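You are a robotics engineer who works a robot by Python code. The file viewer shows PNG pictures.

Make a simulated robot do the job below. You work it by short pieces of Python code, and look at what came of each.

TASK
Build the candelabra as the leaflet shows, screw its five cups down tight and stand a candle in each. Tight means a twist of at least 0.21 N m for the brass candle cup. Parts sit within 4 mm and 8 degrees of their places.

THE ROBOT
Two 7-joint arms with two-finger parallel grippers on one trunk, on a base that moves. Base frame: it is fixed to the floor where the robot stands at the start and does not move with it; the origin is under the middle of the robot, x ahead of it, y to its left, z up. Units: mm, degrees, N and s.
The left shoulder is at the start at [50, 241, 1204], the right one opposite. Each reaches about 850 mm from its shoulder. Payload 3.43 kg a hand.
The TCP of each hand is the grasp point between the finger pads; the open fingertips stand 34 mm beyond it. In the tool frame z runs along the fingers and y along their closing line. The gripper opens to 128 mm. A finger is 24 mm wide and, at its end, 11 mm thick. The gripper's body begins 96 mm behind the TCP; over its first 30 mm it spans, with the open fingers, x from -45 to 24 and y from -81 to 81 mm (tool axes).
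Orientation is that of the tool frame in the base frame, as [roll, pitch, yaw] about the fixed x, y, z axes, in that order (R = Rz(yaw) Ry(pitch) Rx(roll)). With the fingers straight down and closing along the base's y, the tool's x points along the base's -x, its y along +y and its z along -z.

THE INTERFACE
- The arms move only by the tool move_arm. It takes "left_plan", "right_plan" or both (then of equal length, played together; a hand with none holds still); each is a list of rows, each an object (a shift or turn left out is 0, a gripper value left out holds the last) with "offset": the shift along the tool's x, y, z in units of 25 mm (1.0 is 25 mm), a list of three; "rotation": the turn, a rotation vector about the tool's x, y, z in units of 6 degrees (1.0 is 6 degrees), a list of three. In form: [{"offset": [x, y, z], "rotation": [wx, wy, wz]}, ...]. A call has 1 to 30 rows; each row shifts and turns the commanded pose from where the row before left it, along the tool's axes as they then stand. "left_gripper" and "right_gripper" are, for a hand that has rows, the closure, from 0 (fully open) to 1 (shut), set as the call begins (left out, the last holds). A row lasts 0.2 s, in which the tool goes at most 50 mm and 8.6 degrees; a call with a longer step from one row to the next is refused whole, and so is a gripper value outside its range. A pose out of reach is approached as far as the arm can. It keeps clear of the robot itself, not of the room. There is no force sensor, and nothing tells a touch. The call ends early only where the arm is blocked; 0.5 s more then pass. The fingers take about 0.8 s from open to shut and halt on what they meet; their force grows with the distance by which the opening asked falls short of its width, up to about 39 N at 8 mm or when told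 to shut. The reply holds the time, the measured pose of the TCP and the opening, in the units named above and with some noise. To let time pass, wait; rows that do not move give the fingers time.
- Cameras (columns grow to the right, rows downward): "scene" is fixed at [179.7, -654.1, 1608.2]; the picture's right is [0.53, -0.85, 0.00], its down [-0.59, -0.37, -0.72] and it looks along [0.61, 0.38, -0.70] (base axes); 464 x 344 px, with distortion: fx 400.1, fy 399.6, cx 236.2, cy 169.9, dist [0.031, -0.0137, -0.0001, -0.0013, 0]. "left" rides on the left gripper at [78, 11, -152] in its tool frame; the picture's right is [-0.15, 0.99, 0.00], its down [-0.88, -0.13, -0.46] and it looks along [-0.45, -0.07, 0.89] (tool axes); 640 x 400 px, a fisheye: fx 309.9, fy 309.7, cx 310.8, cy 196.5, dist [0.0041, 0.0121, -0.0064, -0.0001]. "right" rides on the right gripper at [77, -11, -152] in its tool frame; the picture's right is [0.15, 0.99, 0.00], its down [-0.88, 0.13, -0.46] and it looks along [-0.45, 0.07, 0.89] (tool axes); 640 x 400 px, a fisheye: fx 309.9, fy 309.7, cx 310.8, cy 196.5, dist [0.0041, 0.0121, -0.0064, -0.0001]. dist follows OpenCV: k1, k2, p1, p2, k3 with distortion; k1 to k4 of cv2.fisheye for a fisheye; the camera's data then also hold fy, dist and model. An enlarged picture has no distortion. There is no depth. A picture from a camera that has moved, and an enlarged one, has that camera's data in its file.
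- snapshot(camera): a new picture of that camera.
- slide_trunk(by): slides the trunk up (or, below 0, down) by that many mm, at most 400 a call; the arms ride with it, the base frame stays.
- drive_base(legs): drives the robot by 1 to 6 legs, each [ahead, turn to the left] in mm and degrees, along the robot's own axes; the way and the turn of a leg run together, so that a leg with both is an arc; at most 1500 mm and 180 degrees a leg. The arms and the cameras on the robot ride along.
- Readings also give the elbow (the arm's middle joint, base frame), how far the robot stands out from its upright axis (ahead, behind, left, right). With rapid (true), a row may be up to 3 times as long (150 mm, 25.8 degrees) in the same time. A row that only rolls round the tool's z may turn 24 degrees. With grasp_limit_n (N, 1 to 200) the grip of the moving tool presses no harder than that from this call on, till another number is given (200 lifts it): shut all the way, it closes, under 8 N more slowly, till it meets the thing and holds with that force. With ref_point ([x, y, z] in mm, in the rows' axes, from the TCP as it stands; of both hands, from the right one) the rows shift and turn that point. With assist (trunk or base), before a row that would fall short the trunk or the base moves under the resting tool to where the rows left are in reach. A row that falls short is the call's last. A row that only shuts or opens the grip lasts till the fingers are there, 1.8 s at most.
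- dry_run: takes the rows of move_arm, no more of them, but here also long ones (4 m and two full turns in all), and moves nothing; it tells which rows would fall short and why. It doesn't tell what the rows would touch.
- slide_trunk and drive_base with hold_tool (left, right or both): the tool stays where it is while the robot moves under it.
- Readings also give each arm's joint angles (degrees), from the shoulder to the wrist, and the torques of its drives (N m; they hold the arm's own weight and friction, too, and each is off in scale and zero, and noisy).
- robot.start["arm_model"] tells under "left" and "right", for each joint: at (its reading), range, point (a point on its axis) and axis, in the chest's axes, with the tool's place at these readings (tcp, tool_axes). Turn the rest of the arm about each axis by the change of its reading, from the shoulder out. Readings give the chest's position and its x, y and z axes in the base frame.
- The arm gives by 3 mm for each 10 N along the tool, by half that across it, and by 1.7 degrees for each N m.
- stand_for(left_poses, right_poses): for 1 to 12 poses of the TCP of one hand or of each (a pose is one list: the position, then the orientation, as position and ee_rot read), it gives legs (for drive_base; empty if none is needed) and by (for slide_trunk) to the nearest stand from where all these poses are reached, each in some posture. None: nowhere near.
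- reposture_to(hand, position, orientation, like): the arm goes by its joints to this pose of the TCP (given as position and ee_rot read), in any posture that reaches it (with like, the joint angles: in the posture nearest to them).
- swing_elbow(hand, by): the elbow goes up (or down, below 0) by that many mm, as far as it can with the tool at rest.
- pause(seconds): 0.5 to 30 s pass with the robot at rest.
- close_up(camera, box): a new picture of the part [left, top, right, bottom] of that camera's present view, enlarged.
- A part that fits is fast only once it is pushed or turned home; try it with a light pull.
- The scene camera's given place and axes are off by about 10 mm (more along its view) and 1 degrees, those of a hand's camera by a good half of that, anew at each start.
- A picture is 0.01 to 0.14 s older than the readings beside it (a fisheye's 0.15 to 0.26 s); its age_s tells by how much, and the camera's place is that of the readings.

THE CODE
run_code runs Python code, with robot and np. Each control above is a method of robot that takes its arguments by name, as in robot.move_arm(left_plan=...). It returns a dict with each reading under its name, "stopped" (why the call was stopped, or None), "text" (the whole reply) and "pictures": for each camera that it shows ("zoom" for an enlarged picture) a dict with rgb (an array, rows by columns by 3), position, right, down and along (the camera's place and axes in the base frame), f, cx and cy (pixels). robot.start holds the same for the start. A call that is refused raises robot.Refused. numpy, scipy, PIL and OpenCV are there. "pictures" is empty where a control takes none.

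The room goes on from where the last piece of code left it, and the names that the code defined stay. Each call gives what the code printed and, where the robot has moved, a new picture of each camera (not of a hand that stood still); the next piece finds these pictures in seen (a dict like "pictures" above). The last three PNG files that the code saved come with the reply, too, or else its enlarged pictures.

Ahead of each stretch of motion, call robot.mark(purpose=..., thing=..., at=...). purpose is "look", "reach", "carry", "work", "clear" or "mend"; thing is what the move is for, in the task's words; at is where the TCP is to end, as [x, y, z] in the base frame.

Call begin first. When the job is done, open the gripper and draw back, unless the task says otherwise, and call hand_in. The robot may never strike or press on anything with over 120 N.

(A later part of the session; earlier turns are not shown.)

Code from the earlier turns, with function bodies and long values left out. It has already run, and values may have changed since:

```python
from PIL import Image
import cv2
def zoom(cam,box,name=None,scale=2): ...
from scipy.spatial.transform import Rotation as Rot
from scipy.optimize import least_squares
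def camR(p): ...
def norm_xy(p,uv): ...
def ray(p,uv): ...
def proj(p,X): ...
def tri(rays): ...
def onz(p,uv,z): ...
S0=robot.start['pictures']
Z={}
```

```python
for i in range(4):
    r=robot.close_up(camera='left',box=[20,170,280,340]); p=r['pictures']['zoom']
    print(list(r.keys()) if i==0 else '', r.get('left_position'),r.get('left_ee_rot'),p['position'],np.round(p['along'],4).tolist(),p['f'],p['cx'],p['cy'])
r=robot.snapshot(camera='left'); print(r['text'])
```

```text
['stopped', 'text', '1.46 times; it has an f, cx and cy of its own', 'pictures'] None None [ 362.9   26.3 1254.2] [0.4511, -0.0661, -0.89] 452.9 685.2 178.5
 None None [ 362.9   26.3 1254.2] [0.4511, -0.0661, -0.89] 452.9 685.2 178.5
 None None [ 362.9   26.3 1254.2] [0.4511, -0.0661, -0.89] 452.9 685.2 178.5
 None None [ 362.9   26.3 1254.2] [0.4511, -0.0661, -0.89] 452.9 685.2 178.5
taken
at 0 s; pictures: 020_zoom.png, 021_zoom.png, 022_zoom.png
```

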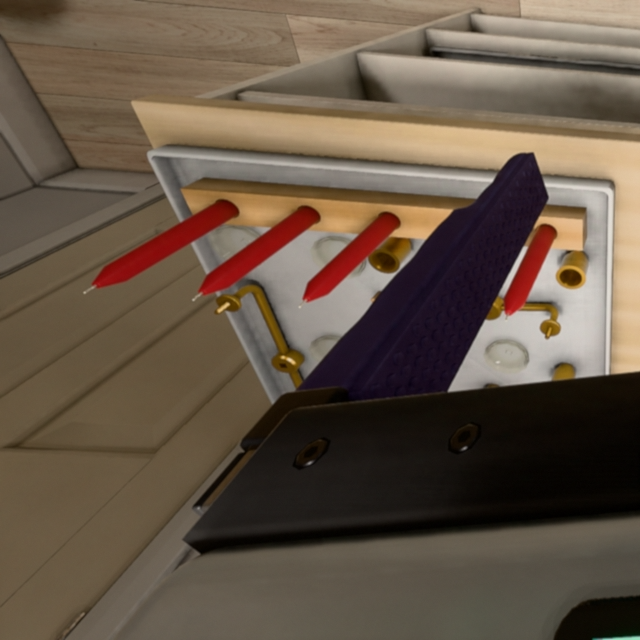

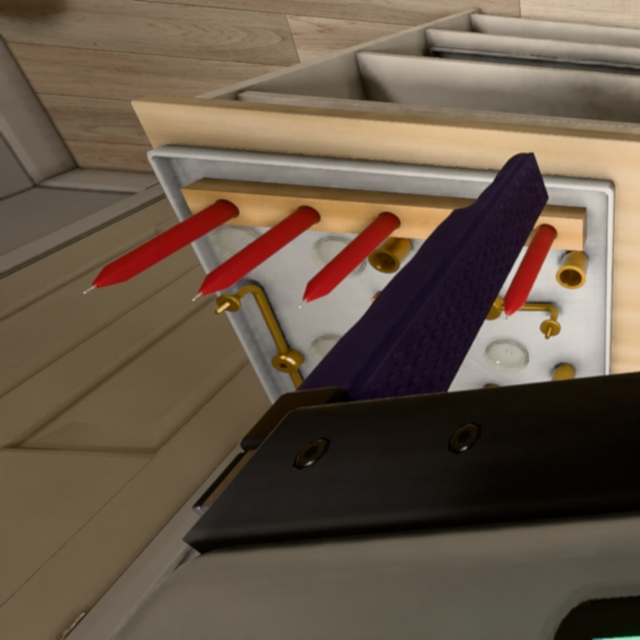

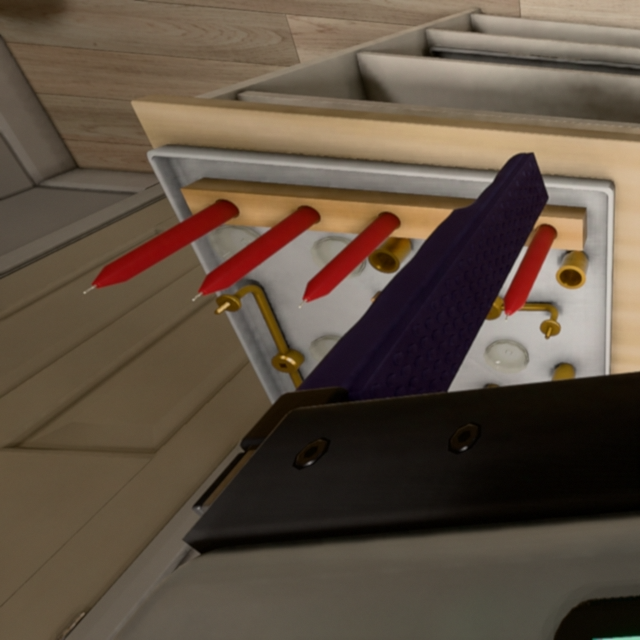

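```python
def meta(p,cam,scale=1,stop=0):
    m={k:v for k,v in p.items() if k!='rgb'}; m['cam']=cam; m['scale']=scale; m['stop']=stop; return m
STOP=[0]
def zoom(cam,box,name=None,scale=None):
    r=robot.close_up(camera=cam,box=[int(round(b)) for b in box])
    p=r['pictures']['zoom']
    if scale is None: scale=2.4 if cam=='scene' else 1.6
    if name:
        im=Image.fromarray(p['rgb']); im=im.resize((int(round(im.width*scale)),int(round(im.height*scale))),Image.LANCZOS); im.save(name)
    m=meta(p,cam,scale,STOP[0]); m['rgb']=p['rgb']; return m
def unsc(m,uv): return (np.array(uv,float)+0.5)/m['scale']-0.5
OBS=[]
def add(m,d,sig=1.0):
    for k,uv in d.items():
        n=norm_xy(m,unsc(m,uv))[0]; v=np.array([n[0],n[1],1]); v/=np.linalg.norm(v)
        OBS.append(dict(cam=m['cam'],stop=m['stop'],pos=np.array(m['position'],float),R=camR(m),v=v,name=k,sig=sig*2.5/m['scale']/m['f']))
A=zoom('scene',[232,128,342,210]);B=zoom('scene',[145,150,275,240]);C=zoom('scene',[270,190,380,290]);D=zoom('scene',[185,215,305,325]);E=zoom('scene',[84,76,174,176])
L=zoom('left',[20,170,280,340],scale=1.8);R_=zoom('right',[190,160,440,300],scale=1.8)
Z['l_stem']=zoom('left',[320,225,430,325]); SA=zoom('scene',[60,60,420,344])
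add(B,{'cupD':(111,427),'sL':(350,294),'dish2':(729,377),'peg2':(884,793),'c4':(163,468),'c3':(376,654)})
add(C,{'lN':(301,651),'lhub':(582,438)})
add(D,{'c3':(130,57),'c2':(340,236),'c1':(574,436),'cupE':(295,211),'dish5':(769,622),'peg2':(581,181)})
add(E,{'foot':(454,575)})
add(SA,{'c5':(265,361)})
add(L,{'c1':(171,515),'c2':(361,529),'c3':(547,541),'c5':(914,566),'cupE':(690,467),'cupD':(1028,497),'lN':(391,561),'lhub':(513,655),'sL':(985,606),'dish2':(915,634),'tabNR':(238,183)})
add(R_,{'c1':(221,630),'c2':(444,698),'c3':(654,765),'cupE':(579,665),'dish5':(211,528),'peg2':(437,733),'lN':(141,688),'cupD':(954,797),'tabNR':(168,163)})
add(Z['l_stem'],{'foot':(491,581)})
CAL={c:np.zeros(6) for c in ['scene','left','right']}
PTS={}
def BA(verbose=True,extra=None):
    names=sorted({o['name'] for o in OBS})
    names=[n for n in names if len({(o['cam'],o['stop'] if o['cam']!='scene' else 0) for o in OBS if o['name']==n})>1 or n in KNOWN]
    ob=[o for o in OBS if o['name'] in names]
    cams=['scene','left','right']
    stops=sorted({(o['cam'],o['stop']) for o in ob if o['cam']!='scene'})
    X0=[]
    for n in names:
        X0.append(KNOWN[n][0] if n in KNOWN else PTS[n] if n in PTS else tri([(o['pos'],o['R']@o['v']) for o in ob if o['name']==n])[0])
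    x0=np.r_[np.concatenate([CAL[c] for c in cams]),np.zeros(6*len(stops)),np.concatenate(X0)]
    ci=np.array([cams.index(o['cam']) for o in ob]); si=np.array([stops.index((o['cam'],o['stop'])) if o['cam']!='scene' else len(stops) for o in ob]); pi=np.array([names.index(o['name']) for o in ob])
    POS=np.array([o['pos'] for o in ob]);RR=np.array([o['R'] for o in ob]);V=np.array([o['v'] for o in ob]);SG=np.array([o['sig'] for o in ob])
    ns=len(stops)
    def res(x,parts=False):
        cal=x[:18].reshape(3,6); st=np.vstack([x[18:18+6*ns].reshape(-1,6),np.zeros((1,6))]); P=x[18+6*ns:].reshape(-1,3)
        c=cal[ci]+st[si]
        loc=np.einsum('nji,nj->ni',RR,P[pi]-POS)-c[:,:3]
        loc=Rot.from_rotvec(np.radians(c[:,3:])).inv().apply(loc)
        dist=np.linalg.norm(loc,axis=1)
        e=np.cross(loc/dist[:,None],V)
        if parts: return np.linalg.norm(e,axis=1)*dist
        pr=np.r_[cal[0]/[8,8,14,.8,.8,.8],cal[1]/[4,4,6,.5,.5,.5],cal[2]/[4,4,6,.5,.5,.5],(st[:-1]/[.35,.35,.35,.06,.06,.06]).ravel()]
        kn=[(P[names.index(n)]-KNOWN[n][0])/KNOWN[n][1] for n in names if n in KNOWN]
        ex=extra({n:P[i] for i,n in enumerate(names)}) if extra else []
        return np.r_[(e/SG[:,None]).ravel(),pr,np.concatenate(kn) if kn else [],ex]
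    s=least_squares(res,x0,loss='soft_l1',f_scale=2.0,x_scale='jac')
    for i,c in enumerate(cams): CAL[c]=s.x[6*i:6*i+6].copy()
    for i,n in enumerate(names): PTS[n]=s.x[18+6*ns+3*i:18+6*ns+3*i+3].copy()
    global STC; STC={k:s.x[18+6*i:24+6*i].copy() for i,k in enumerate(stops)}
    e=res(s.x,True)
    cov=np.linalg.pinv(s.jac.T@s.jac); sd=np.sqrt(np.diag(cov))
    if verbose:
        for i,c in enumerate(cams): print(c,CAL[c],'sd',sd[6*i:6*i+6])
        for i,n in enumerate(names): print(n,PTS[n],'sd',sd[18+6*ns+3*i:18+6*ns+3*i+3],[(o['cam'][0]+str(o['stop']),round(float(e[j]),1)) for j,o in enumerate(ob) if o['name']==n])
    return s.cost
KNOWN={}
STC={}
def fix(m):
    c=CAL[m['cam']]+STC.get((m['cam'],m['stop']),0); R=camR(m); q=dict(m)
    q['position']=np.array(m['position'],float)+R@c[:3]; R2=R@Rot.from_rotvec(np.radians(c[3:])).as_matrix()
    q['right'],q['down'],q['along']=R2[:,0],R2[:,1],R2[:,2]; return q
def RAY(m,uv): return ray(fix(m),unsc(m,uv))
def ONZ(m,uv,z): return onz(fix(m),unsc(m,uv),z)
def PROJ(m,X): return (proj(fix(m),X)+0.5)*m['scale']-0.5
def ex0(P):
    zc=[P[k][2] for k in ['c1','c2','c3','c5']]
    return np.r_[(np.array(zc)-np.mean(zc))/0.5,(P['cupD'][2]-P['cupE'][2])/0.3,(P['dish2'][2]-P['dish5'][2])/0.7]
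print(BA(extra=ex0))
```

```text
scene [ 3.41 -3.97 13.72 -0.13  0.4   0.68] sd [5.71 5.07 9.16 0.35 0.44 0.36]
left [-0.21 -2.72  5.69 -0.28  0.2   0.13] sd [3.91 3.48 5.54 0.38 0.39 0.32]
right [ 0.06  1.16 -8.27 -0.1   0.18  0.03] sd [3.46 3.3  5.58 0.36 0.36 0.35]
c1 [ 531.69 -467.68  968.61] sd [5.45 5.11 7.03] [('s0', 0.2), ('l0', 0.8), ('r0', 0.3)]
c2 [ 550.62 -389.74  968.59] sd [5.56 4.4  7.01] [('s0', 0.0), ('l0', 1.0), ('r0', 0.4)]
c3 [ 569.59 -311.92  968.63] sd [5.72 3.94 6.99] [('s0', 0.1), ('s0', 0.1), ('l0', 0.8), ('r0', 0.5)]
c5 [ 608.18 -155.87  968.63] sd [6.25 3.78 7.01] [('s0', 1.5), ('l0', 0.7)]
cupD [ 661.07 -141.11  862.35] sd [7.46 4.19 8.7 ] [('s0', 0.2), ('l0', 1.0), ('r0', 0.9)]
cupE [ 610.9  -330.14  862.36] sd [6.72 4.38 8.69] [('s0', 0.5), ('l0', 1.7), ('r0', 0.4)]
dish2 [ 794.79 -267.71  829.35] sd [9.76 4.78 9.83] [('s0', 0.0), ('l0', 0.3)]
dish5 [ 583.47 -501.89  829.37] sd [6.68 6.1  9.83] [('s0', 0.1), ('r0', 0.3)]
foot [758.83  87.02 857.19] sd [10.91  6.92 10.94] [('s0', 0.1), ('l0', 0.1)]
lN [ 637.62 -519.75  879.51] sd [7.28 6.3  9.  ] [('s0', 0.1), ('l0', 1.0), ('r0', 0.6)]
lhub [ 762.97 -550.44  839.27] sd [ 9.73  7.24 10.39] [('s0', 0.1), ('l0', 0.6)]
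peg2 [ 677.83 -388.7   839.91] sd [ 8.2   5.21 10.24] [('s0', 0.0), ('s0', 0.1), ('r0', 0.2)]
sL [ 725.8  -180.93  880.97] sd [8.39 4.26 8.81] [('s0', 0.2), ('l0', 0.8)]
tabNR [ 420.43 -526.14  818.83] sd [5.41 6.31 9.93] [('l0', 0.2), ('r0', 0.0)]
6.110721269900867
at 0 s; pictures: 030_zoom.png, 031_zoom.png, 032_zoom.png
```

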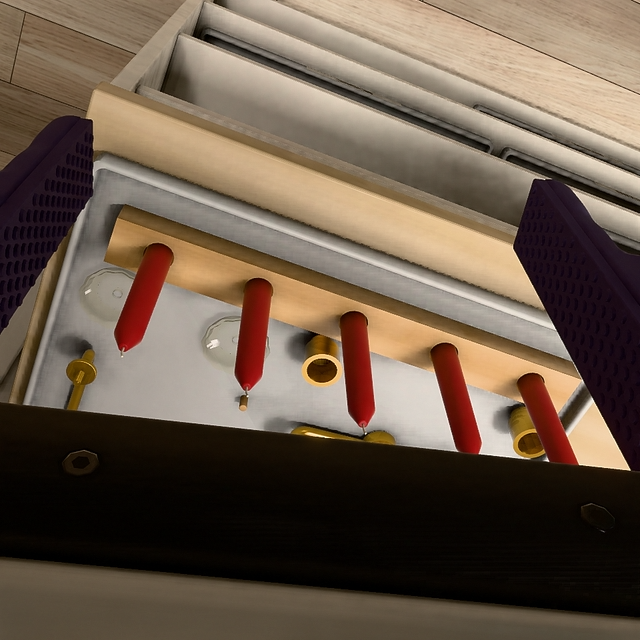

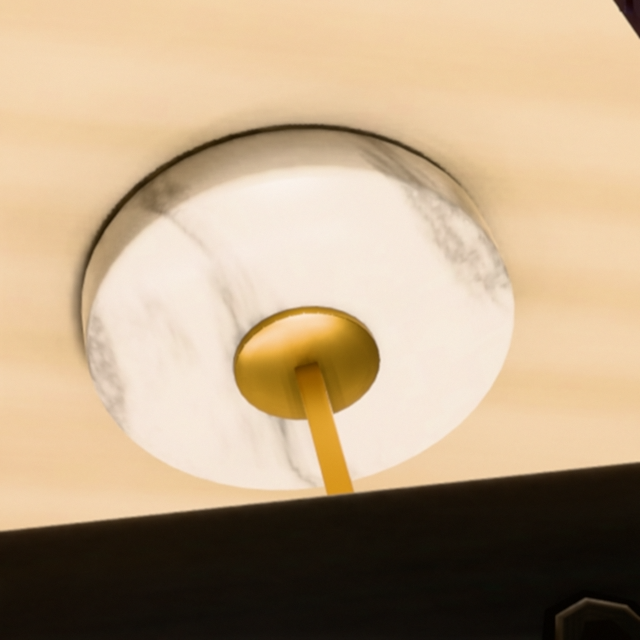

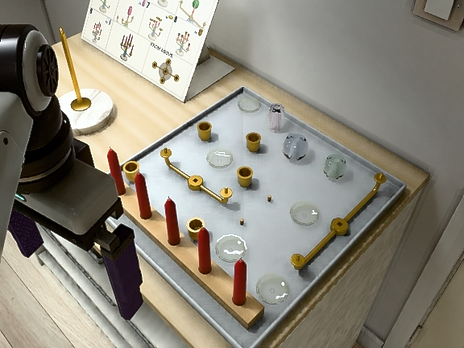

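```python
F1=zoom('right',[170,130,250,210]);F2=zoom('right',[375,155,455,235]);F3=zoom('left',[165,160,245,240]);F4=zoom('left',[385,130,465,210])
Image.fromarray(np.vstack([np.hstack([F1['rgb'],F2['rgb']]),np.hstack([F3['rgb'],F4['rgb']])])).save('a.png')
F5=zoom('scene',[50,230,180,330],'b.png')
F6=zoom('right',[520,245,640,365],'c.png')
```

```text
at 0 s; pictures: a.png, b.png, c.png
```

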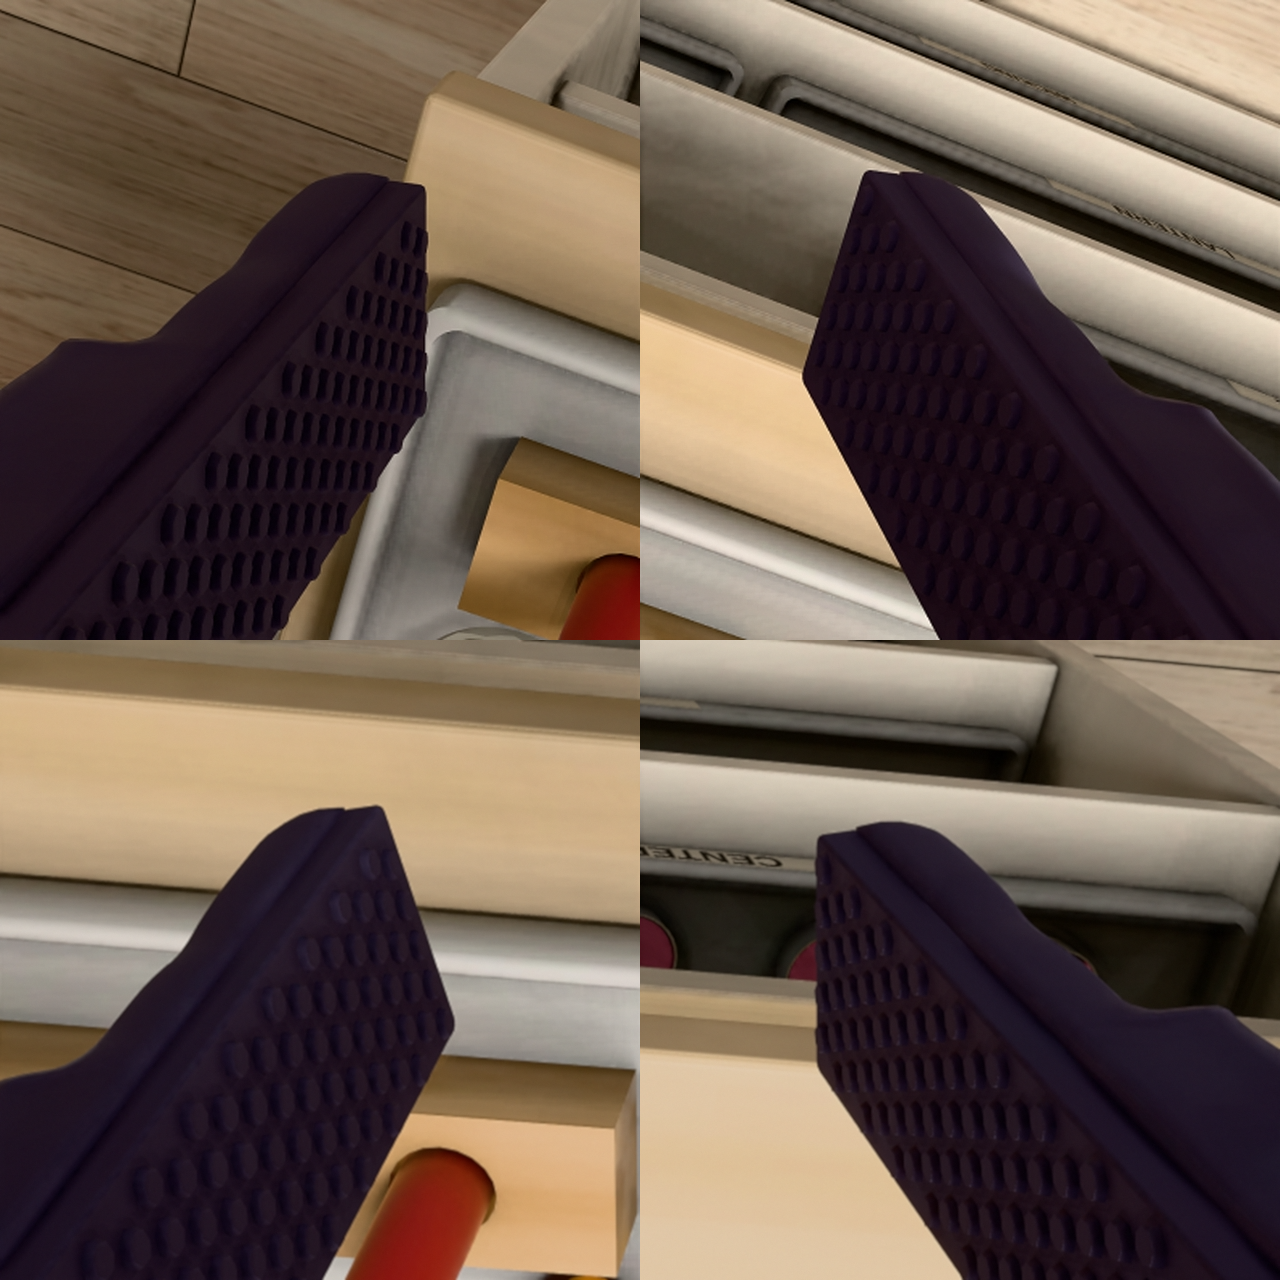

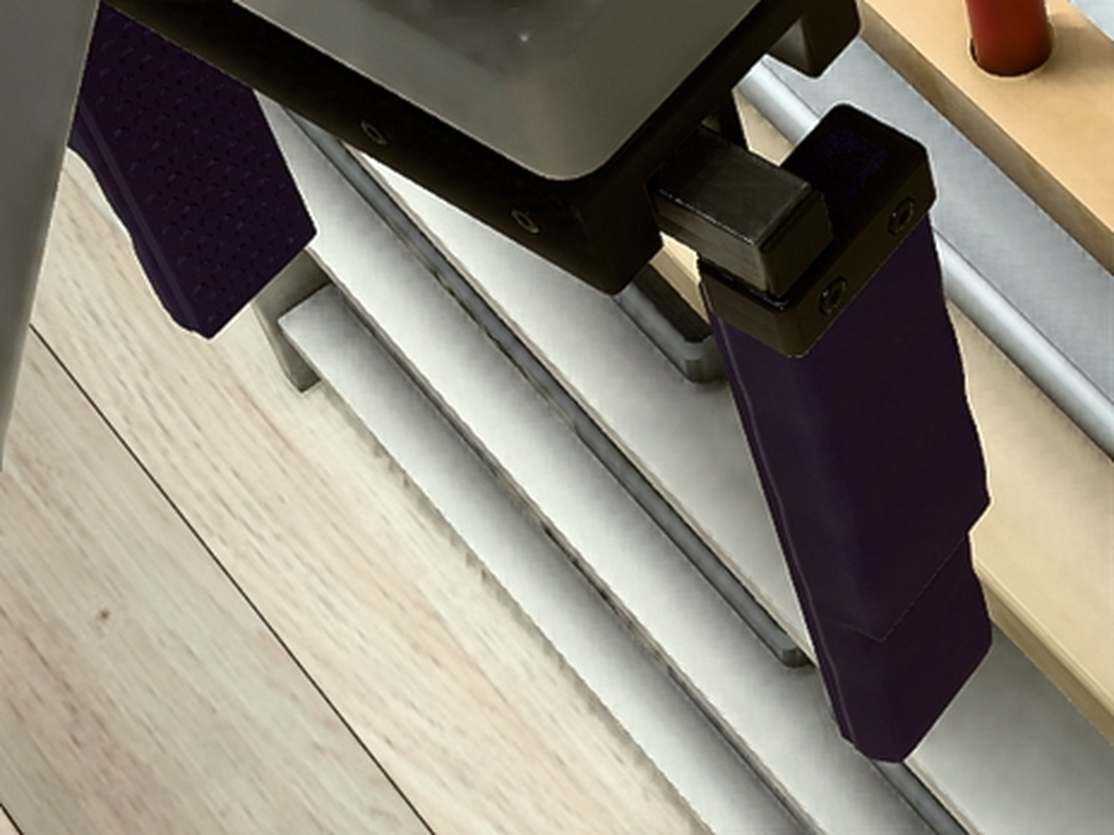

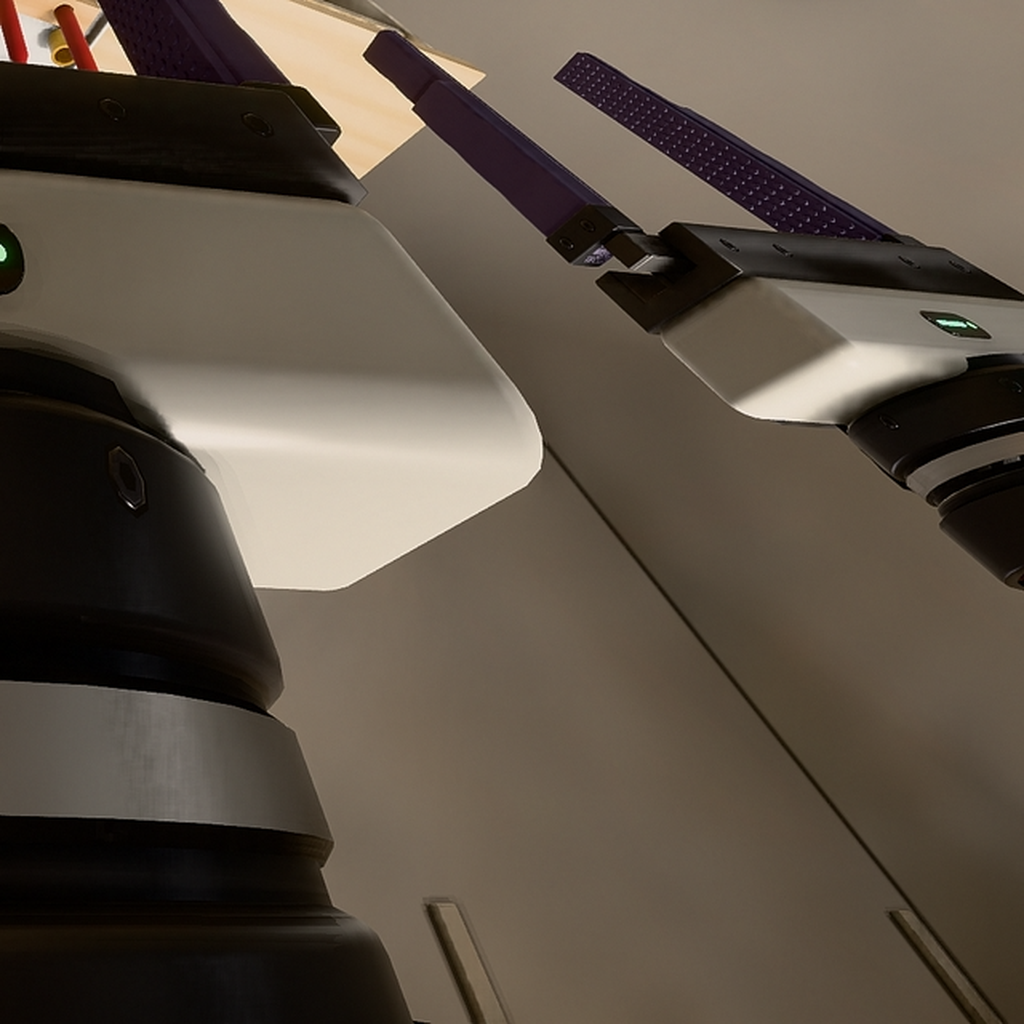

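```python
def nomcam(h):
    s=1 if h=='left' else -1; a=np.radians(8.37)*s; t=np.radians(27.1)
    pos=np.array([77.5,11.4*s,-152.4]); u=np.array([np.cos(a),np.sin(a),0])
    al=-u*np.sin(t)+np.array([0,0,np.cos(t)]); rt=np.array([-np.sin(a),np.cos(a),0]); dn=np.cross(al,rt)
    return pos,np.array([rt,dn,al]).T
def toolfromcam(m,h):
    p,Rn=nomcam(h); Rt=camR(m)@Rn.T; return np.array(m['position'])-Rt@p,Rt
for h in ['left','right']: print(toolfromcam(S0[h],h))
for m in (F1,F2,F3,F4): m['scale']=1
TL=toolfromcam(S0['left'],'left');TR=toolfromcam(S0['right'],'right')
for nm,T in (('L',TL),('R',TR)):
    for sx,a in ((1,'n'),(-1,'f')):
        for sy,b in ((1,'p'),(-1,'m')):
            KNOWN[f'f{nm}{a}{b}']=(T[0]+T[1]@np.array([11.7*sx,64.6*sy,34]),0.5)
add(F1,{'fRnm':(425,185),'fRfm':(425,410)});add(F2,{'fRnp':(866-640,171),'fRfp':(802-640,378)})
add(F3,{'fLnm':(382,806-640),'fLfm':(455,1028-640)});add(F4,{'fLnp':(818-640,837-640),'fLfp':(818-640,1063-640)})
add(F5,{'fRnp':(209,340),'fRfp':(317,233)})
add(F6,{'fLnp':(579,54),'fLfp':(554,77)})
print(BA(extra=ex0))
```

```text
(array([ 440.47,   14.94, 1101.83]), array([[-1., -0.,  0.],
       [-0.,  1., -0.],
       [-0., -0., -1.]]))
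(array([ 333.17, -384.29, 1167.84]), array([[-1., -0., -0.],
       [-0.,  1., -0.],
       [ 0., -0., -1.]]))
scene [ 3.06  0.54  3.94 -0.12  0.62  0.78] sd [3.36 2.81 3.68 0.24 0.28 0.24]
left [-0.39 -5.86  4.07 -0.24  0.13  0.33] sd [1.18 1.25 0.93 0.34 0.29 0.17]
right [ -1.42  -0.56 -12.2    0.3    0.01   0.32] sd [1.01 1.12 0.99 0.28 0.22 0.17]
c1 [ 527.96 -472.74  965.64] sd [1.91 1.36 2.4 ] [('s0', 0.4), ('l0', 0.8), ('r0', 0.8)]
c2 [ 547.34 -394.09  965.63] sd [1.92 1.13 2.38] [('s0', 0.2), ('l0', 0.9), ('r0', 0.1)]
c3 [ 566.67 -315.66  965.68] sd [1.93 1.08 2.34] [('s0', 0.2), ('s0', 0.1), ('l0', 0.7), ('r0', 0.7)]
c5 [ 606.2  -158.15  965.66] sd [2.29 1.5  2.36] [('s0', 1.7), ('l0', 0.7)]
cupD [ 659.84 -143.59  857.95] sd [2.87 1.6  3.27] [('s0', 0.3), ('l0', 1.0), ('r0', 1.2)]
cupE [ 608.47 -334.25  857.96] sd [2.57 1.38 3.27] [('s0', 0.5), ('l0', 1.7), ('r0', 0.5)]
dish2 [ 794.78 -271.85  824.51] sd [4.2  1.91 4.37] [('s0', 0.0), ('l0', 0.2)]
dish5 [ 580.17 -507.72  824.52] sd [2.8  1.99 4.38] [('s0', 0.0), ('r0', 0.1)]
fLfm [ 452.42  -49.7  1067.96] sd [0.38 0.4  0.46] [('l0', 0.0)]
fLfp [ 451.73   79.6  1067.65] sd [0.41 0.39 0.48] [('l0', 0.1), ('r0', 1.0)]
fLnm [ 428.99  -49.67 1067.89] sd [0.37 0.4  0.47] [('l0', 0.0)]
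fLnp [ 428.82   79.5  1067.86] sd [0.38 0.39 0.48] [('l0', 0.0), ('r0', 0.7)]
fRfm [ 344.98 -448.79 1133.86] sd [0.39 0.39 0.47] [('r0', 0.0)]
fRfp [ 344.74 -319.73 1133.75] sd [0.36 0.39 0.45] [('r0', 0.1), ('s0', 0.1)]
fRnm [ 321.48 -448.96 1133.87] sd [0.37 0.39 0.48] [('r0', 0.0)]
fRnp [ 321.44 -319.74 1133.84] sd [0.35 0.4  0.46] [('r0', 0.0), ('s0', 0.1)]
foot [759.7   86.72 852.62] sd [4.89 2.4  4.94] [('s0', 0.3), ('l0', 0.1)]
lN [ 634.89 -525.94  875.16] sd [3.25 2.03 4.17] [('s0', 0.2), ('l0', 1.2), ('r0', 0.8)]
lhub [ 761.6  -557.51  834.67] sd [4.79 2.58 5.52] [('s0', 0.1), ('l0', 1.0)]
peg2 [ 676.31 -393.54  834.69] sd [4.17 1.95 5.63] [('s0', 0.1), ('s0', 0.1), ('r0', 0.4)]
sL [ 725.13 -183.95  876.86] sd [3.33 1.69 3.66] [('s0', 0.2), ('l0', 0.9)]
tabNR [ 415.1  -531.47  814.1 ] sd [2.52 2.51 5.45] [('l0', 0.1), ('r0', 0.0)]
9.477588168751407
at 0 s; pictures: none, as the robot has not moved
```

```python
def onaxis(m,uv,xy):
    o,d=RAY(m,uv); t=np.dot(np.array(xy)-o[:2],d[:2])/np.dot(d[:2],d[:2]); P=o+t*d; return P, np.linalg.norm(P[:2]-xy)
def width(m,uv1,uv2,X):
    o,d1=RAY(m,uv1);o,d2=RAY(m,uv2); return np.linalg.norm(np.array(X)-o)*np.linalg.norm(d1-d2)
ft=PTS['foot']
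print('stud tip',onaxis(E,(316,57),ft[:2]),'shoulder',onaxis(E,(327,97),ft[:2]))
print('stem w (diag view)',width(E,(310,102),(345,95),[760,87,1060]),'stud',width(E,(309,70),(328,66),[760,87,1060]),'disc',width(E,(384,582),(525,567),ft),'base',width(Z['l_stem'],(140,540),(822,500),ft),'stem face',width(Z['l_stem'],(473,592),(511,584),ft))
zc=858;zd=824.5
for n,m,uv in [('cupA',B,(622,144)),('cupB',B,(965,220)),('cupC',B,(905,463))]: PTS[n]=ONZ(m,uv,zc);print(n,PTS[n])
print('cup rim',width(B,(848,463),(962,463),PTS['cupC']),'body',width(B,(853,510),(954,510),PTS['cupC']-[0,0,12]),'bore',width(B,(862,463),(947,463),PTS['cupC']))
for n,m,uv in [('dish1',A,(226,190)),('dish3',C,(340,378)),('dish4',D,(511,372))]: PTS[n]=ONZ(m,uv,zd);print(n,PTS[n])
print('dish',width(C,(242,362),(447,368),PTS['dish3']),'hole',width(C,(326,378),(355,378),PTS['dish3']))
print('shub',ONZ(B,(559,519),836),'sR',ONZ(B,(773,573),876),'lF',ONZ(C,(870,92),876),'hub dia',width(B,(506,528),(614,522),[720,-260,835]),'sq',[ONZ(B,u,836) for u in [(559,503),(580,517),(559,535),(538,521)]])
print('long sq',[ONZ(C,u,836) for u in [(581,421),(604,438),(583,456),(560,439)]],width(C,(521,440),(641,445),PTS['lhub']))
for n,top,cen,w in [('pink',(455,185),(448,285),((376,290),(520,280))),('blue',(611,463),(604,528),((495,530),(712,528))),('green',(941,635),(931,690),((833,690),(1029,690)))]:
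    for H in (45,50,55,60,70,75): print(n,H,ONZ(A,top,820+H),ONZ(A,cen,820+H/2))
    print('  dia',width(A,*w,ONZ(A,cen,848)))
print('bead hole',width(A,(586,463),(637,463),[900,-380,870]))
print('candle',width(D,(529,600),(608,600),[528,-472,890]),'rack top',onaxis(D,(565,678),PTS['c1'][:2]))
print('tray corners',[ONZ(SA,u,832) for u in [(583,208),(973,442)]],'table',[ONZ(SA,u,817) for u in [(1030,418),(500,115),(193,80)]],'leaflet',[ONZ(SA,u,817) for u in [(193,93),(443,245)]])
Z['r_base']['stop']=0
print('wheel',ONZ(Z['r_base'],(60,742),100),ONZ(Z['r_base'],(88,607),100),ONZ(Z['r_base'],(235,770),100),'knee',[ONZ(Z['r_base'],(135,765),z) for z in (300,400,500)],[ONZ(Z['r_base'],(310,793),z) for z in (300,400,500)])
print('table left near',ONZ(F6,(486,75),817))
```

```text
stud tip (array([ 760.8 ,   85.86, 1057.66]), np.float64(1.4013981158845268)) shoulder (array([ 760.8 ,   85.86, 1043.61]), np.float64(1.3960906043524337))
stem w (diag view) 10.39422960647323 stud 5.644593690676146 disc 46.909849125593595 base 138.77674768471005 stem face 7.944281836297152
cupA [ 837.08 -206.97  858.  ]
cupB [ 862.18 -316.87  858.  ]
cupC [ 765.54 -349.63  858.  ]
cup rim 32.891727606310276 body 29.37438936932571 bore 24.526271908146725
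dish1 [ 982.15 -241.64  824.5 ]
dish3 [ 753.68 -488.99  824.5 ]
dish4 [ 612.63 -405.97  824.5 ]
dish 57.916744143670854 hole 8.19695004245603
shub [ 712.15 -264.03  836.  ] sR [ 698.28 -345.41  876.  ] lF [ 886.7  -589.69  876.  ] hub dia 31.78885426051282 sq [array([ 717.3 , -260.65,  836.  ]), array([ 715.93, -268.91,  836.  ]), array([ 707.05, -267.39,  836.  ]), array([ 708.39, -259.16,  836.  ])]
long sq [array([ 765.96, -555.31,  836.  ]), array([ 763.82, -562.91,  836.  ]), array([ 755.19, -560.11,  836.  ]), array([ 757.29, -552.53,  836.  ])] 32.49505347338164
pink 45 [ 974.92 -316.94  865.  ] [ 959.85 -324.01  842.5 ]
pink 50 [ 969.57 -319.23  870.  ] [ 957.3 -325.1  845. ]
pink 55 [ 964.22 -321.51  875.  ] [ 954.76 -326.19  847.5 ]
pink 60 [ 958.88 -323.8   880.  ] [ 952.21 -327.27  850.  ]
pink 70 [ 948.18 -328.37  890.  ] [ 947.12 -329.45  855.  ]
pink 75 [ 942.83 -330.66  895.  ] [ 944.57 -330.53  857.5 ]
  dia 39.78299346178008
blue 45 [ 897.1  -400.79  865.  ] [ 895.84 -401.72  842.5 ]
blue 50 [ 892.28 -402.51  870.  ] [ 893.5  -402.55  845.  ]
blue 55 [ 887.46 -404.23  875.  ] [ 891.17 -403.38  847.5 ]
blue 60 [ 882.64 -405.95  880.  ] [ 888.83 -404.22  850.  ]
blue 70 [ 872.99 -409.39  890.  ] [ 884.16 -405.88  855.  ]
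blue 75 [ 868.17 -411.11  895.  ] [ 881.83 -406.71  857.5 ]
  dia 55.978115816289446
green 45 [ 883.59 -496.9   865.  ] [ 885.86 -496.96  842.5 ]
green 50 [ 878.86 -497.97  870.  ] [ 883.56 -497.48  845.  ]
green 55 [ 874.13 -499.04  875.  ] [ 881.26 -498.    847.5 ]
green 60 [ 869.4  -500.11  880.  ] [ 878.95 -498.52  850.  ]
green 70 [ 859.94 -502.25  890.  ] [ 874.35 -499.56  855.  ]
green 75 [ 855.21 -503.32  895.  ] [ 872.04 -500.08  857.5 ]
  dia 47.94166381788975
bead hole 13.114152405191115
candle 20.13496076767949 rack top (array([ 527.74, -472.33,  845.2 ]), np.float64(0.4664825079278978))
tray corners [array([1031.89, -195.68,  832.  ]), array([ 924.46, -636.24,  832.  ])] table [array([ 991.68, -671.23,  817.  ]), array([1149.71,  -18.54,  817.  ]), array([1023.4 ,  342.19,  817.  ])] leaflet [array([1002.18,  322.58,  817.  ]), array([922.72, -92.65, 817.  ])]
Traceback (most recent call last):
  File "code12", line 23, in <module>
    print('wheel',ONZ(Z['r_base'],(60,742),100),ONZ(Z['r_base'],(88,607),100),ONZ(Z['r_base'],(235,770),100),'knee',[ONZ(Z['r_base'],(135,765),z) for z in (300,400,500)],[ONZ(Z['r_base'],(310,793),z) for z in (300,400,500)])
                  ~~~^^^^^^^^^^^^^^^^^^^^^^^^^^
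  File "code9", line 73, in ONZ
    def ONZ(m,uv,z): return onz(fix(m),unsc(m,uv),z)
                                ~~~^^^
  File "code9", line 69, in fix
    c=CAL[m['cam']]+STC.get((m['cam'],m['stop']),0); R=camR(m); q=dict(m)
          ~^^^^^^^
KeyError: 'cam'
at 0 s; pictures: none, as the robot has not moved
```

```python
RB=zoom('right',[340,0,640,120])
print('wheel R',ONZ(RB,(60,742),100),ONZ(RB,(88,607),100),'wheel L',ONZ(RB,(235,770),100),ONZ(RB,(297,648),100))
print('kneeR',[ONZ(RB,(135,765),z) for z in (300,400,500)],'kneeL',[ONZ(RB,(310,793),z) for z in (300,400,500)])
print('chest front',[ONZ(RB,(560,690),z) for z in (900,950,1000)])
print('table left near',ONZ(F6,(486,75),817))
ml=meta(S0['left'],'left');mr=meta(S0['right'],'right')
print('edge',ONZ(ml,(544,197),817),ONZ(ml,(37,158),817),ONZ(ml,(300,171),817))
print('cabinet feet',ONZ(ml,(180,92),0),ONZ(ml,(415,110),0),ONZ(mr,(273,88),0),ONZ(mr,(468,172),0))
AM=robot.start['arm_model']
def FK(h,q,full=False):
    a=AM[h]; R=np.eye(3); t=np.zeros(3); pts=[]; axs=[]
    for i in range(7):
        p=np.array(a['point'][i]); ax=np.array(a['axis'][i]); ax=ax/np.linalg.norm(ax)
        pts.append(R@p+t); axs.append(R@ax)
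        Ri=Rot.from_rotvec(ax*np.radians(q[i]-a['at'][i])).as_matrix()
        t=R@(p-Ri@p)+t; R=R@Ri
    P=R@np.array(a['tcp'])+t; Rt=R@np.array(a['tool_axes']).T
    return (P,Rt,np.array(pts),np.array(axs)) if full else (P,Rt)
for h in AM:
    P,Rt,pts,axs=FK(h,AM[h]['at'],True); print(np.linalg.norm(np.diff(pts,axis=0),axis=1),np.linalg.norm(pts[5]-pts[1]))
    q=list(AM[h]['at']); q[3]=2; P,Rt,pts,axs=FK(h,q,True); print('max',np.linalg.norm(pts[5]-pts[1]))
    q[3]=25; P,Rt,pts,axs=FK(h,q,True); print('25',np.linalg.norm(pts[5]-pts[1]))
    print(FK(h,np.zeros(7),True))
```

```text
wheel R [  74.69 -194.2   100.  ] [-140.62 -192.89  100.  ] wheel L [ 70.62 184.23 100.  ] [-139.48  223.15  100.  ]
kneeR [array([117.63, -88.17, 300.  ]), array([ 130.47, -118.23,  400.  ]), array([ 143.32, -148.28,  500.  ])] kneeL [array([114.49, 237.77, 300.  ]), array([127.64, 176.1 , 400.  ]), array([140.78, 114.43, 500.  ])]
chest front [array([109.22,  11.79, 900.  ]), array([125.56, -35.76, 950.  ]), array([ 141.89,  -83.31, 1000.  ])]
table left near [650.91 441.46 817.  ]
edge [649.92 443.27 817.  ] [ 415.14 -523.21  817.  ] [535.16 -14.51 817.  ]
cabinet feet [ 427.32 -533.63    0.  ] [660.47 429.32   0.  ] [ 424.66 -532.27    0.  ] [664.34 467.43   0.  ]
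[ 64.4   93.02 217.87  98.12 203.95  55.  ] 470.93733128729554
max 610.5930880422845
25 604.1996798190597
(array([  49.99,  241.19, -845.99]), array([[-1., -0., -0.],
       [-0.,  1.,  0.],
       [ 0.,  0., -1.]]), array([[  50.  ,  176.8 ,    0.  ],
       [  50.  ,  241.2 ,    0.  ],
       [  50.04,  241.1 ,  -93.02],
       [  69.93,  241.12, -309.98],
       [  49.91,  241.08, -406.04],
       [  49.96,  241.13, -609.99],
       [  50.04,  241.1 , -664.99]]), array([[ 0., -1.,  0.],
       [ 1.,  0., -0.],
       [ 0.,  0.,  1.],
       [-0., -1., -0.],
       [-0., -0.,  1.],
       [ 0., -1., -0.],
       [ 0., -0.,  1.]]))
[ 64.4   93.04 217.95  98.03 204.    55.  ] 374.7788948166639
max 610.655310652112
25 604.2326028320574
(array([  50.01, -241.24, -846.05]), array([[-1.,  0., -0.],
       [ 0.,  1., -0.],
       [ 0., -0., -1.]]), array([[  50.  , -176.7 ,    0.  ],
       [  50.  , -241.1 ,    0.  ],
       [  50.01, -241.06,  -93.04],
       [  69.98, -241.04, -310.08],
       [  49.99, -241.15, -406.05],
       [  50.05, -241.19, -610.05],
       [  50.  , -241.19, -665.05]]), array([[ 0., -1.,  0.],
       [-1.,  0.,  0.],
       [-0., -0., -1.],
       [-0., -1.,  0.],
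       [-0., -0., -1.],
       [-0., -1.,  0.],
       [-0., -0., -1.]]))
at 0 s; pictures: 039_zoom.png
```

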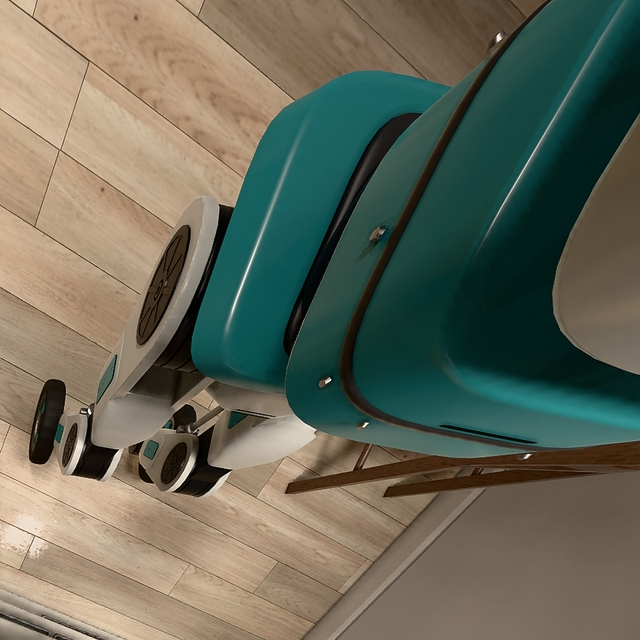

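```python
def Rtool(az,tilt,camtop=True):
    # fingers lean toward azimuth az by tilt from straight down; camera (tool +x) on the upper/forward side if camtop
    a=np.radians(az);t=np.radians(tilt); f=np.array([np.cos(a),np.sin(a),0])
    z=f*np.sin(t)+np.array([0,0,-np.cos(t)]); x=f*np.cos(t)+np.array([0,0,np.sin(t)])
    if not camtop: x=-x
    return np.array([x,np.cross(z,x),z]).T
def rpy(R): return Rot.from_matrix(R).as_euler('xyz',degrees=True).tolist()
def pose(P,R): return [float(v) for v in P]+rpy(R)
for nm,ps in [('dish1 vert',[pose([982,-242,856],Rtool(-14,0))]),('dish1 30',[pose([965,-238,856],Rtool(-14,30))]),('stem top vert',[pose([760,87,1110],Rtool(-14,0))])]:
    r=robot.stand_for(right_poses=ps); print(nm,r['text'])
```

```text
dish1 vert legs: [[0.0, -18.4], [237.2, 0.0], [0.0, 78.4]]
by: -100.0
dish1 30 legs: [[225.0, 0.0], [0.0, 30.0]]
by: 0.0
stem top vert legs: [[0.0, 36.9], [375.0, 0.0], [0.0, -36.9]]
by: 0.0
at 0 s; pictures: scene
```

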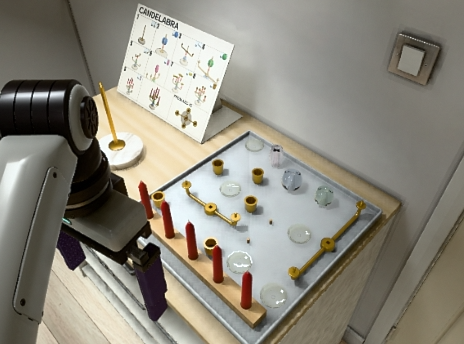

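```python
print('left wall',[ONZ(ml,u,0) for u in [(561,5),(553,100),(535,190)]],[ONZ(mr,u,0) for u in [(608,88),(540,190)]])
print('right wall/bin',[ONZ(mr,u,0) for u in [(47,60),(42,125),(103,10)]])
print('chair',ONZ(RB,(458,787),0),ONZ(RB,(616,793),0))
def Rz(a): return Rot.from_euler('z',a,degrees=True).as_matrix()
def IK(h,P,R,q0,stand,wn=0.0,qn=None):
    C=np.array([stand[0],stand[1],stand[3] if len(stand)>3 else 1203.3]);Rc=Rz(stand[2])
    p=Rc.T@(np.array(P)-C);Rr=Rc.T@R
    lo,hi=np.array(AM[h]['range']).T
    qn=np.array(q0 if qn is None else qn)
    def f(q):
        a,b=FK(h,q); return np.r_[a-p,Rot.from_matrix(b@Rr.T).as_rotvec()*300,(q-qn)*0.003]
    s=least_squares(f,np.clip(q0,lo+1,hi-1),bounds=(lo,hi))
    P_,R_,pts,ax=FK(h,s.x,True)
    return s.x,float(np.linalg.norm(s.fun[:6])),Rc@pts[3]+C,float(np.linalg.norm(pts[5]-pts[1]))
st=(298,169,12)
def tcp_for(X,R,d): return np.array(X,float)-R[:,2]*d
keys=[('blue',[895,-402,844],-30,27,15),('green',[885,-497,843],-40,27,15),('pink',[946,-330,856],-25,27,15),('long',[761,-557,828],-14,27,24),('short',[712,-264,828],80,27,24),
('stemtop b',[760,87,1095],40,27,15),('stembot b',[760,87,875],40,27,15),('long top',[760,87,1080],97,27,24),('long bot',[760,87,906],97,27,24),('short top',[760,87,1080],7,27,24),
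('dish1',[982,-242,828],-14,20,28),('dish5',[580,-508,828],-14,0,28),('cupD',[660,-144,848],166,0,22),('cupB',[862,-317,848],166,0,22),('studL',[744,215,990],30,0,22),('studC',[760,87,1100],30,0,22),('studN',[679,77,1050],30,0,22),('cand5',[606,-158,930],0,0,15),('cand1',[528,-472,930],-60,0,15),('candC',[760,87,1200],30,0,15)]
for n,X,az,t,d in keys:
    R=Rtool(az,t);q,e,el,dw=IK('right',tcp_for(X,R,d),R,[40,60,30,80,-60,80,0],st)
    print(n,np.round(q),round(e,1),np.round(el),round(dw))
```

```text
left wall [array([ 168.84, 1257.04,    0.  ]), array([ 648.62, 1198.56,    0.  ]), array([1144.27, 1150.32,    0.  ])] [array([ -44.61, 1336.76,    0.  ]), array([ 683.53, 1017.08,    0.  ])]
right wall/bin [array([  309.3 , -1795.77,     0.  ]), array([  677.41, -1880.33,     0.  ]), array([   83.22, -1400.3 ,     0.  ])]
chair [ 14.77 757.48   0.  ] [ -26.4  1130.17    0.  ]
blue [  10.   63.   -0.   74. -132.   68.   30.] 0.0 [ 497. -317. 1067.] 511
green [  20.   65.   -6.   55. -129.   63.   26.] 0.0 [ 517. -318. 1086.] 560
pink [  26.   56.  -11.   73. -138.   74.   30.] 0.0 [ 543. -286. 1053.] 515
long [ -22.   61.   44.   58. -111.   65.  -25.] 0.0 [ 416. -336. 1069.] 553
short [-24.  54.  36.  90. -95.  94. -86.] 0.0 [ 397. -321. 1041.] 461
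stemtop b [  62.   40.  -30.  127. -106.  115.   37.] 0.0 [ 656. -198. 1106.] 307
stembot b [  20.   41.  -30.  128. -139.   90.   21.] 0.0 [ 534. -226.  982.] 303
long top [ 59.  40. -25. 107. -88. 114. -27.] 0.0 [ 651. -199. 1095.] 393
long bot [  35.   44.  -29.  110. -102.   95.  -42.] 0.0 [ 582. -232. 1025.] 384
short top [  81.   41.  -55.  129. -107.  115.   81.] 0.0 [ 675. -193. 1175.] 298
dish1 [  41.   47.  -22.   64. -137.   79.   21.] 0.0 [ 595. -241. 1051.] 539
dish5 [ -41.   51.   64.   78. -121.   98.  -20.] 0.0 [ 342. -327. 1061.] 500
cupD [  -4.   95.  -21.  130. -102.   68. -112.] 0.0 [ 481. -355. 1224.] 294
cupB [  41.   63.  -31.   63. -114.   92. -166.] 0.0 [ 562. -300. 1103.] 542
studL [  73.   15.  -61.   95. -105.  115.   54.] 0.0 [ 698.  -56. 1126.] 443
studC [-41. 147.  53. 101. -51.  80.  33.] 0.0 [ 610. -170. 1399.] 420
studN [-31. 147.  43. 122. -50.  64.  41.] 0.0 [ 576. -180. 1426.] 329
cand5 [ 25. 117. -44. 143. -87.  61.  48.] 0.0 [ 417. -341. 1326.] 233
cand1 [ -47.   45.   82.   96. -118.  115.   29.] 0.0 [ 300. -316. 1063.] 436
candC [-41. 147.  67.  89. -51.  97.  32.] 0.0 [ 609. -168. 1401.] 462
at 0 s; pictures: none, as the robot has not moved
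```

```python
CMD={}; LAST={}; LOG=[]
def rd_pose(r,h): return np.array(r[h+'_position'],float),Rot.from_euler('xyz',r[h+'_ee_rot'],degrees=True).as_matrix()
CMD['left']=(np.array([440.3,14.7,1101.6]),Rtool(0,0,False)); CMD['right']=(np.array([332.8,-383.9,1167.8]),Rtool(0,0,False))
LAST.update({k:v for k,v in robot.start.items() if k!='pictures'})
def ang(Ra,Rb): return np.degrees(np.linalg.norm(Rot.from_matrix(Ra.T@Rb).as_rotvec()))
def dense(way,blend):
    # way: list of (P,R); corners are rounded over 'blend' mm-equivalents
    pts=[]
    L=[max(np.linalg.norm(b[0]-a[0]),ang(a[1],b[1])*5,1e-6) for a,b in zip(way[:-1],way[1:])]
    def lerp(a,b,s): return (a[0]+(b[0]-a[0])*s,a[1]@Rot.from_rotvec(Rot.from_matrix(a[1].T@b[1]).as_rotvec()*s).as_matrix())
    bl=blend if isinstance(blend,(list,tuple)) else [blend]*(len(way)-2)
    cur=way[0]; pts=[cur]
    for i in range(1,len(way)):
        if i<len(way)-1 and bl[i-1]>0:
            a=lerp(way[i],way[i-1],min(bl[i-1]/L[i-1],0.5)); b=lerp(way[i],way[i+1],min(bl[i-1]/L[i],0.5))
            pts+=[lerp(cur,a,s) for s in np.linspace(0,1,25)[1:]]
            pts+=[lerp(lerp(a,way[i],s),lerp(way[i],b,s),s) for s in np.linspace(0,1,25)[1:]]; cur=b
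        else:
            pts+=[lerp(cur,way[i],s) for s in np.linspace(0,1,25)[1:]]; cur=way[i]
    return pts,lerp
def sample(way,v=38,w=8.0,blend=40,n=None,ease=(2.0,2.5),slow=None):
    pts,lerp=dense(way,blend)
    def vv(P): return v if slow is None else slow(P)
    c=np.r_[0,np.cumsum([max(np.linalg.norm(b[0]-a[0])/vv(a[0]),ang(a[1],b[1])/w,1e-9) for a,b in zip(pts[:-1],pts[1:])])]
    N=n or max(1,int(np.ceil(c[-1]+(ease[0]+ease[1])/2*min(1,c[-1]))))
    t=np.linspace(0,N,N*20+1); sp=np.minimum(1,np.minimum((t+0.15)/max(ease[0],1e-3),(N-t+0.15)/max(ease[1],1e-3))); s=np.r_[0,np.cumsum((sp[1:]+sp[:-1])/2)]; s=s/s[-1]*c[-1]
    out=[]
    for k in range(1,N+1):
        x=s[k*20]; j=min(np.searchsorted(c,x,side='right')-1,len(pts)-2); out.append(lerp(pts[j],pts[j+1],min(1,(x-c[j])/(c[j+1]-c[j]))))
    out[-1]=way[-1]; return out
def torows(start,ps):
    rows=[];a=start
    for b in ps:
        rows.append({'offset':(a[1].T@(b[0]-a[0])/25).tolist(),'rotation':(np.degrees(Rot.from_matrix(a[1].T@b[1]).as_rotvec())/6).tolist()});a=b
    return rows
def plan(h,way,**k): return sample([CMD[h]]+[(np.array(p,float),R) for p,R in way],**k)
def dry(h,ps):
    r=robot.dry_run(**{h+'_plan':torows(CMD[h],ps)}); print(len(ps),'rows;',r['text']); return r
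def took(r):
    LAST.update({k:v for k,v in r.items() if k!='pictures'}); STOP[0]+=1
    global PIC; PIC={c:dict(meta(p,c,1,STOP[0]),rgb=p['rgb']) for c,p in r['pictures'].items()}
    LOG.append((STOP[0],{k:v for k,v in r.items() if k not in('pictures','text')},dict(CMD)))
def report(h):
    P,R=rd_pose(LAST,h); c=CMD[h]
    s=f"{h} t={LAST['t']} cmd {c[0]} read-cmd {P-c[0]} rot {np.degrees(Rot.from_matrix(R@c[1].T).as_rotvec())} w {LAST[h+'_width']}"
    if h in PIC:
        Pc,Rc=toolfromcam(PIC[h],h); s+=f"\n   cam-cmd {Pc-c[0]} rot {np.degrees(Rot.from_matrix(Rc@c[1].T).as_rotvec())}"
    print(s,'\n   q',LAST[h+'_joint angles'],'tq',LAST[h+'_joint torques'],'elbow',LAST[h+'_elbow'],'chest',LAST['chest position'])
def run(h,ps,grip=None,quiet=False,**kw):
    assert len(ps)<=30,len(ps)
    a={h+'_plan':torows(CMD[h],ps)}
    if grip is not None: a[h+'_gripper']=float(grip)
    r=robot.move_arm(**a,**kw); CMD[h]=ps[-1]; took(r)
    if r['stopped']: print('STOPPED',r['stopped'],r['text'])
    if not quiet: report(h)
    return r
def gw(w): return float(np.clip(1-w/128,0,1))
def simq(h,ps,stand,q0=None):
    q=np.array(LAST[h+'_joint angles'] if q0 is None else q0); out=[]
    for P,R in ps:
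        q,e,el,dw=IK(h,P,R,q,stand); out.append((q,e,el,dw))
    return out
PIC={}
psL=plan('left',[([365,125,1060],Rtool(-77,60,False))])
dry('left',psL)
for q,e,el,dw in simq('left',psL,(0,0,0))[::2]: print(np.round(q),round(e,1),np.round(el),round(dw))
def endof(legs):
    x=y=a=0
    for L_,t in legs:
        t=np.radians(t); ch=L_ if abs(t)<1e-9 else 2*L_/t*np.sin(t/2); x+=ch*np.cos(a+t/2);y+=ch*np.sin(a+t/2);a+=t
    return x,y,np.degrees(a)
print(endof([[60,33],[225,0],[60,-21]]))
```

```text
15 rows; every row is in reach
[108.  15. -88.  90. 106. -95.  73.] 0.0 [ 339.  305. 1298.] 461
[107.  25. -86. 104. 101. -88.  69.] 0.0 [ 327.  353. 1287.] 409
[104.  35. -84. 117.  95. -80.  61.] 0.0 [ 306.  404. 1268.] 355
[ 99.  47. -83. 127.  90. -71.  49.] 0.0 [ 273.  454. 1243.] 309
[ 94.  59. -81. 133.  89. -59.  32.] 0.0 [ 226.  497. 1217.] 278
[ 87.  70. -81. 136.  95. -47.   8.] 0.0 [ 173.  527. 1200.] 266
[ 79.  79. -80. 134. 113. -38. -27.] 0.0 [ 129.  541. 1191.] 273
[ 75.  81. -79. 132. 124. -37. -46.] 0.0 [ 115.  545. 1189.] 283
(np.float64(300.5611995570059), np.float64(162.18283936445675), np.float64(12.000000000000002))
at 0 s; pictures: scene
```

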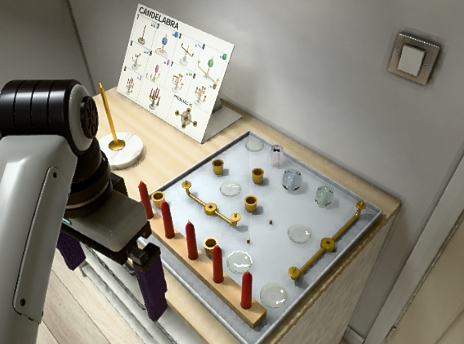

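```python
robot.mark(purpose='clear',thing='stem of the candelabra',at=[365,125,1060])
r=run('left',psL)
print(r['text'])
```

```text
left t=3.4 cmd [ 365.  125. 1060.] read-cmd [ 1.  -1.2  0.4] rot [-0.06 -0.17  0.16] w 128.0 
   q [71.7, 81.0, -76.2, 132.5, 122.8, -37.7, -45.2] tq [8.71, 2.85, 4.87, 0.88, 0.21, 0.27, 0.38] elbow [115.2, 543.2, 1185.1] chest [-0.5, 0.3, 1203.3]
t: 3.4
left_position: [366.0, 123.8, 1060.4]
left_ee_rot: [179.7, 60.1, 102.9]
left_width: 128.0
left_joint angles: [71.7, 81.0, -76.2, 132.5, 122.8, -37.7, -45.2]
left_joint torques: [8.71, 2.85, 4.87, 0.88, 0.21, 0.27, 0.38]
left_elbow: [115.2, 543.2, 1185.1]
right_position: [332.3, -382.4, 1168.3]
right_ee_rot: [179.9, 0.0, 180.0]
right_width: 128.0
right_joint angles: [-5.8, 111.6, 31.4, 111.9, -59.9, 103.3, -147.4]
right_joint torques: [4.95, 10.21, 6.65, -2.5, -0.01, 0.07, -0.07]
right_elbow: [80.7, -526.9, 1324.5]
left joints allow a turn about the tool's z of: [130.0, -220.0]
trunk travel left (down, up): [-375.0, 26.0]
robot x, y, heading: [-0.8, 0.2, -0.1]
stands out: [447.0, 280.0, 608.0, 597.0]
chest position: [-0.5, 0.3, 1203.3]
chest axes: [[1.0, 0.0, -0.0001], [0.0, 1.0, -0.0001], [0.0001, 0.0001, 1.0]]
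at 3 s; pictures: scene, left
```

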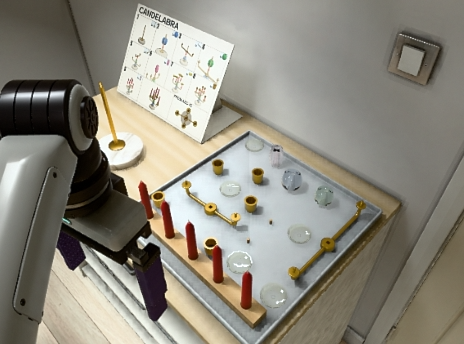

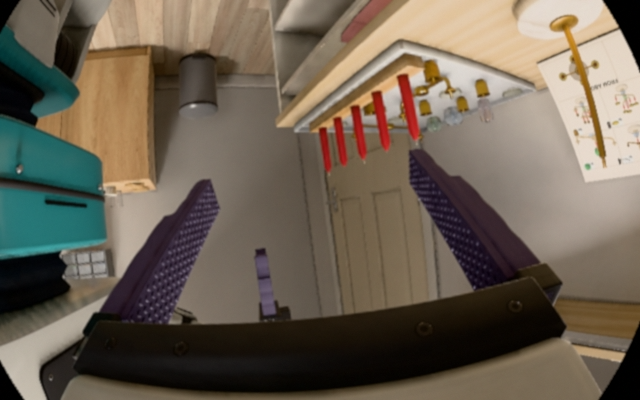

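```python
L1a=zoom('left',[305,40,545,190],'a.png',1.8)
L1b=zoom('left',[500,0,640,185],'b.png',1.8)
L1c=zoom('left',[400,50,510,140],'c.png',1.8)
print(toolfromcam(L1a,'left')[0]-CMD['left'][0],np.degrees(Rot.from_matrix(toolfromcam(L1a,'left')[1]@CMD['left'][1].T).as_rotvec()))
print({k:v for k,v in seen['left'].items() if k!='rgb'})
P,R=FK('left',LAST['left_joint angles']);print(P+LAST['chest position']-CMD['left'][0])
```

```text
[ 1.53 -0.94  0.45] [ 0.06 -0.04  0.14]
{'position': array([ 338.8,  292.9, 1069.7]), 'right': array([0.98, 0.15, 0.13]), 'down': array([-0.12, -0.08,  0.99]), 'along': array([ 0.16, -0.99, -0.06]), 'f': 309.9, 'cx': 310.8, 'cy': 196.5, 'fy': 309.7, 'dist': array([ 0.  ,  0.01, -0.01, -0.  ]), 'model': 'fisheye', 'age_s': 0.237}
[ 0.24 -0.57  0.15]
at 3 s; pictures: a.png, b.png, c.png
```

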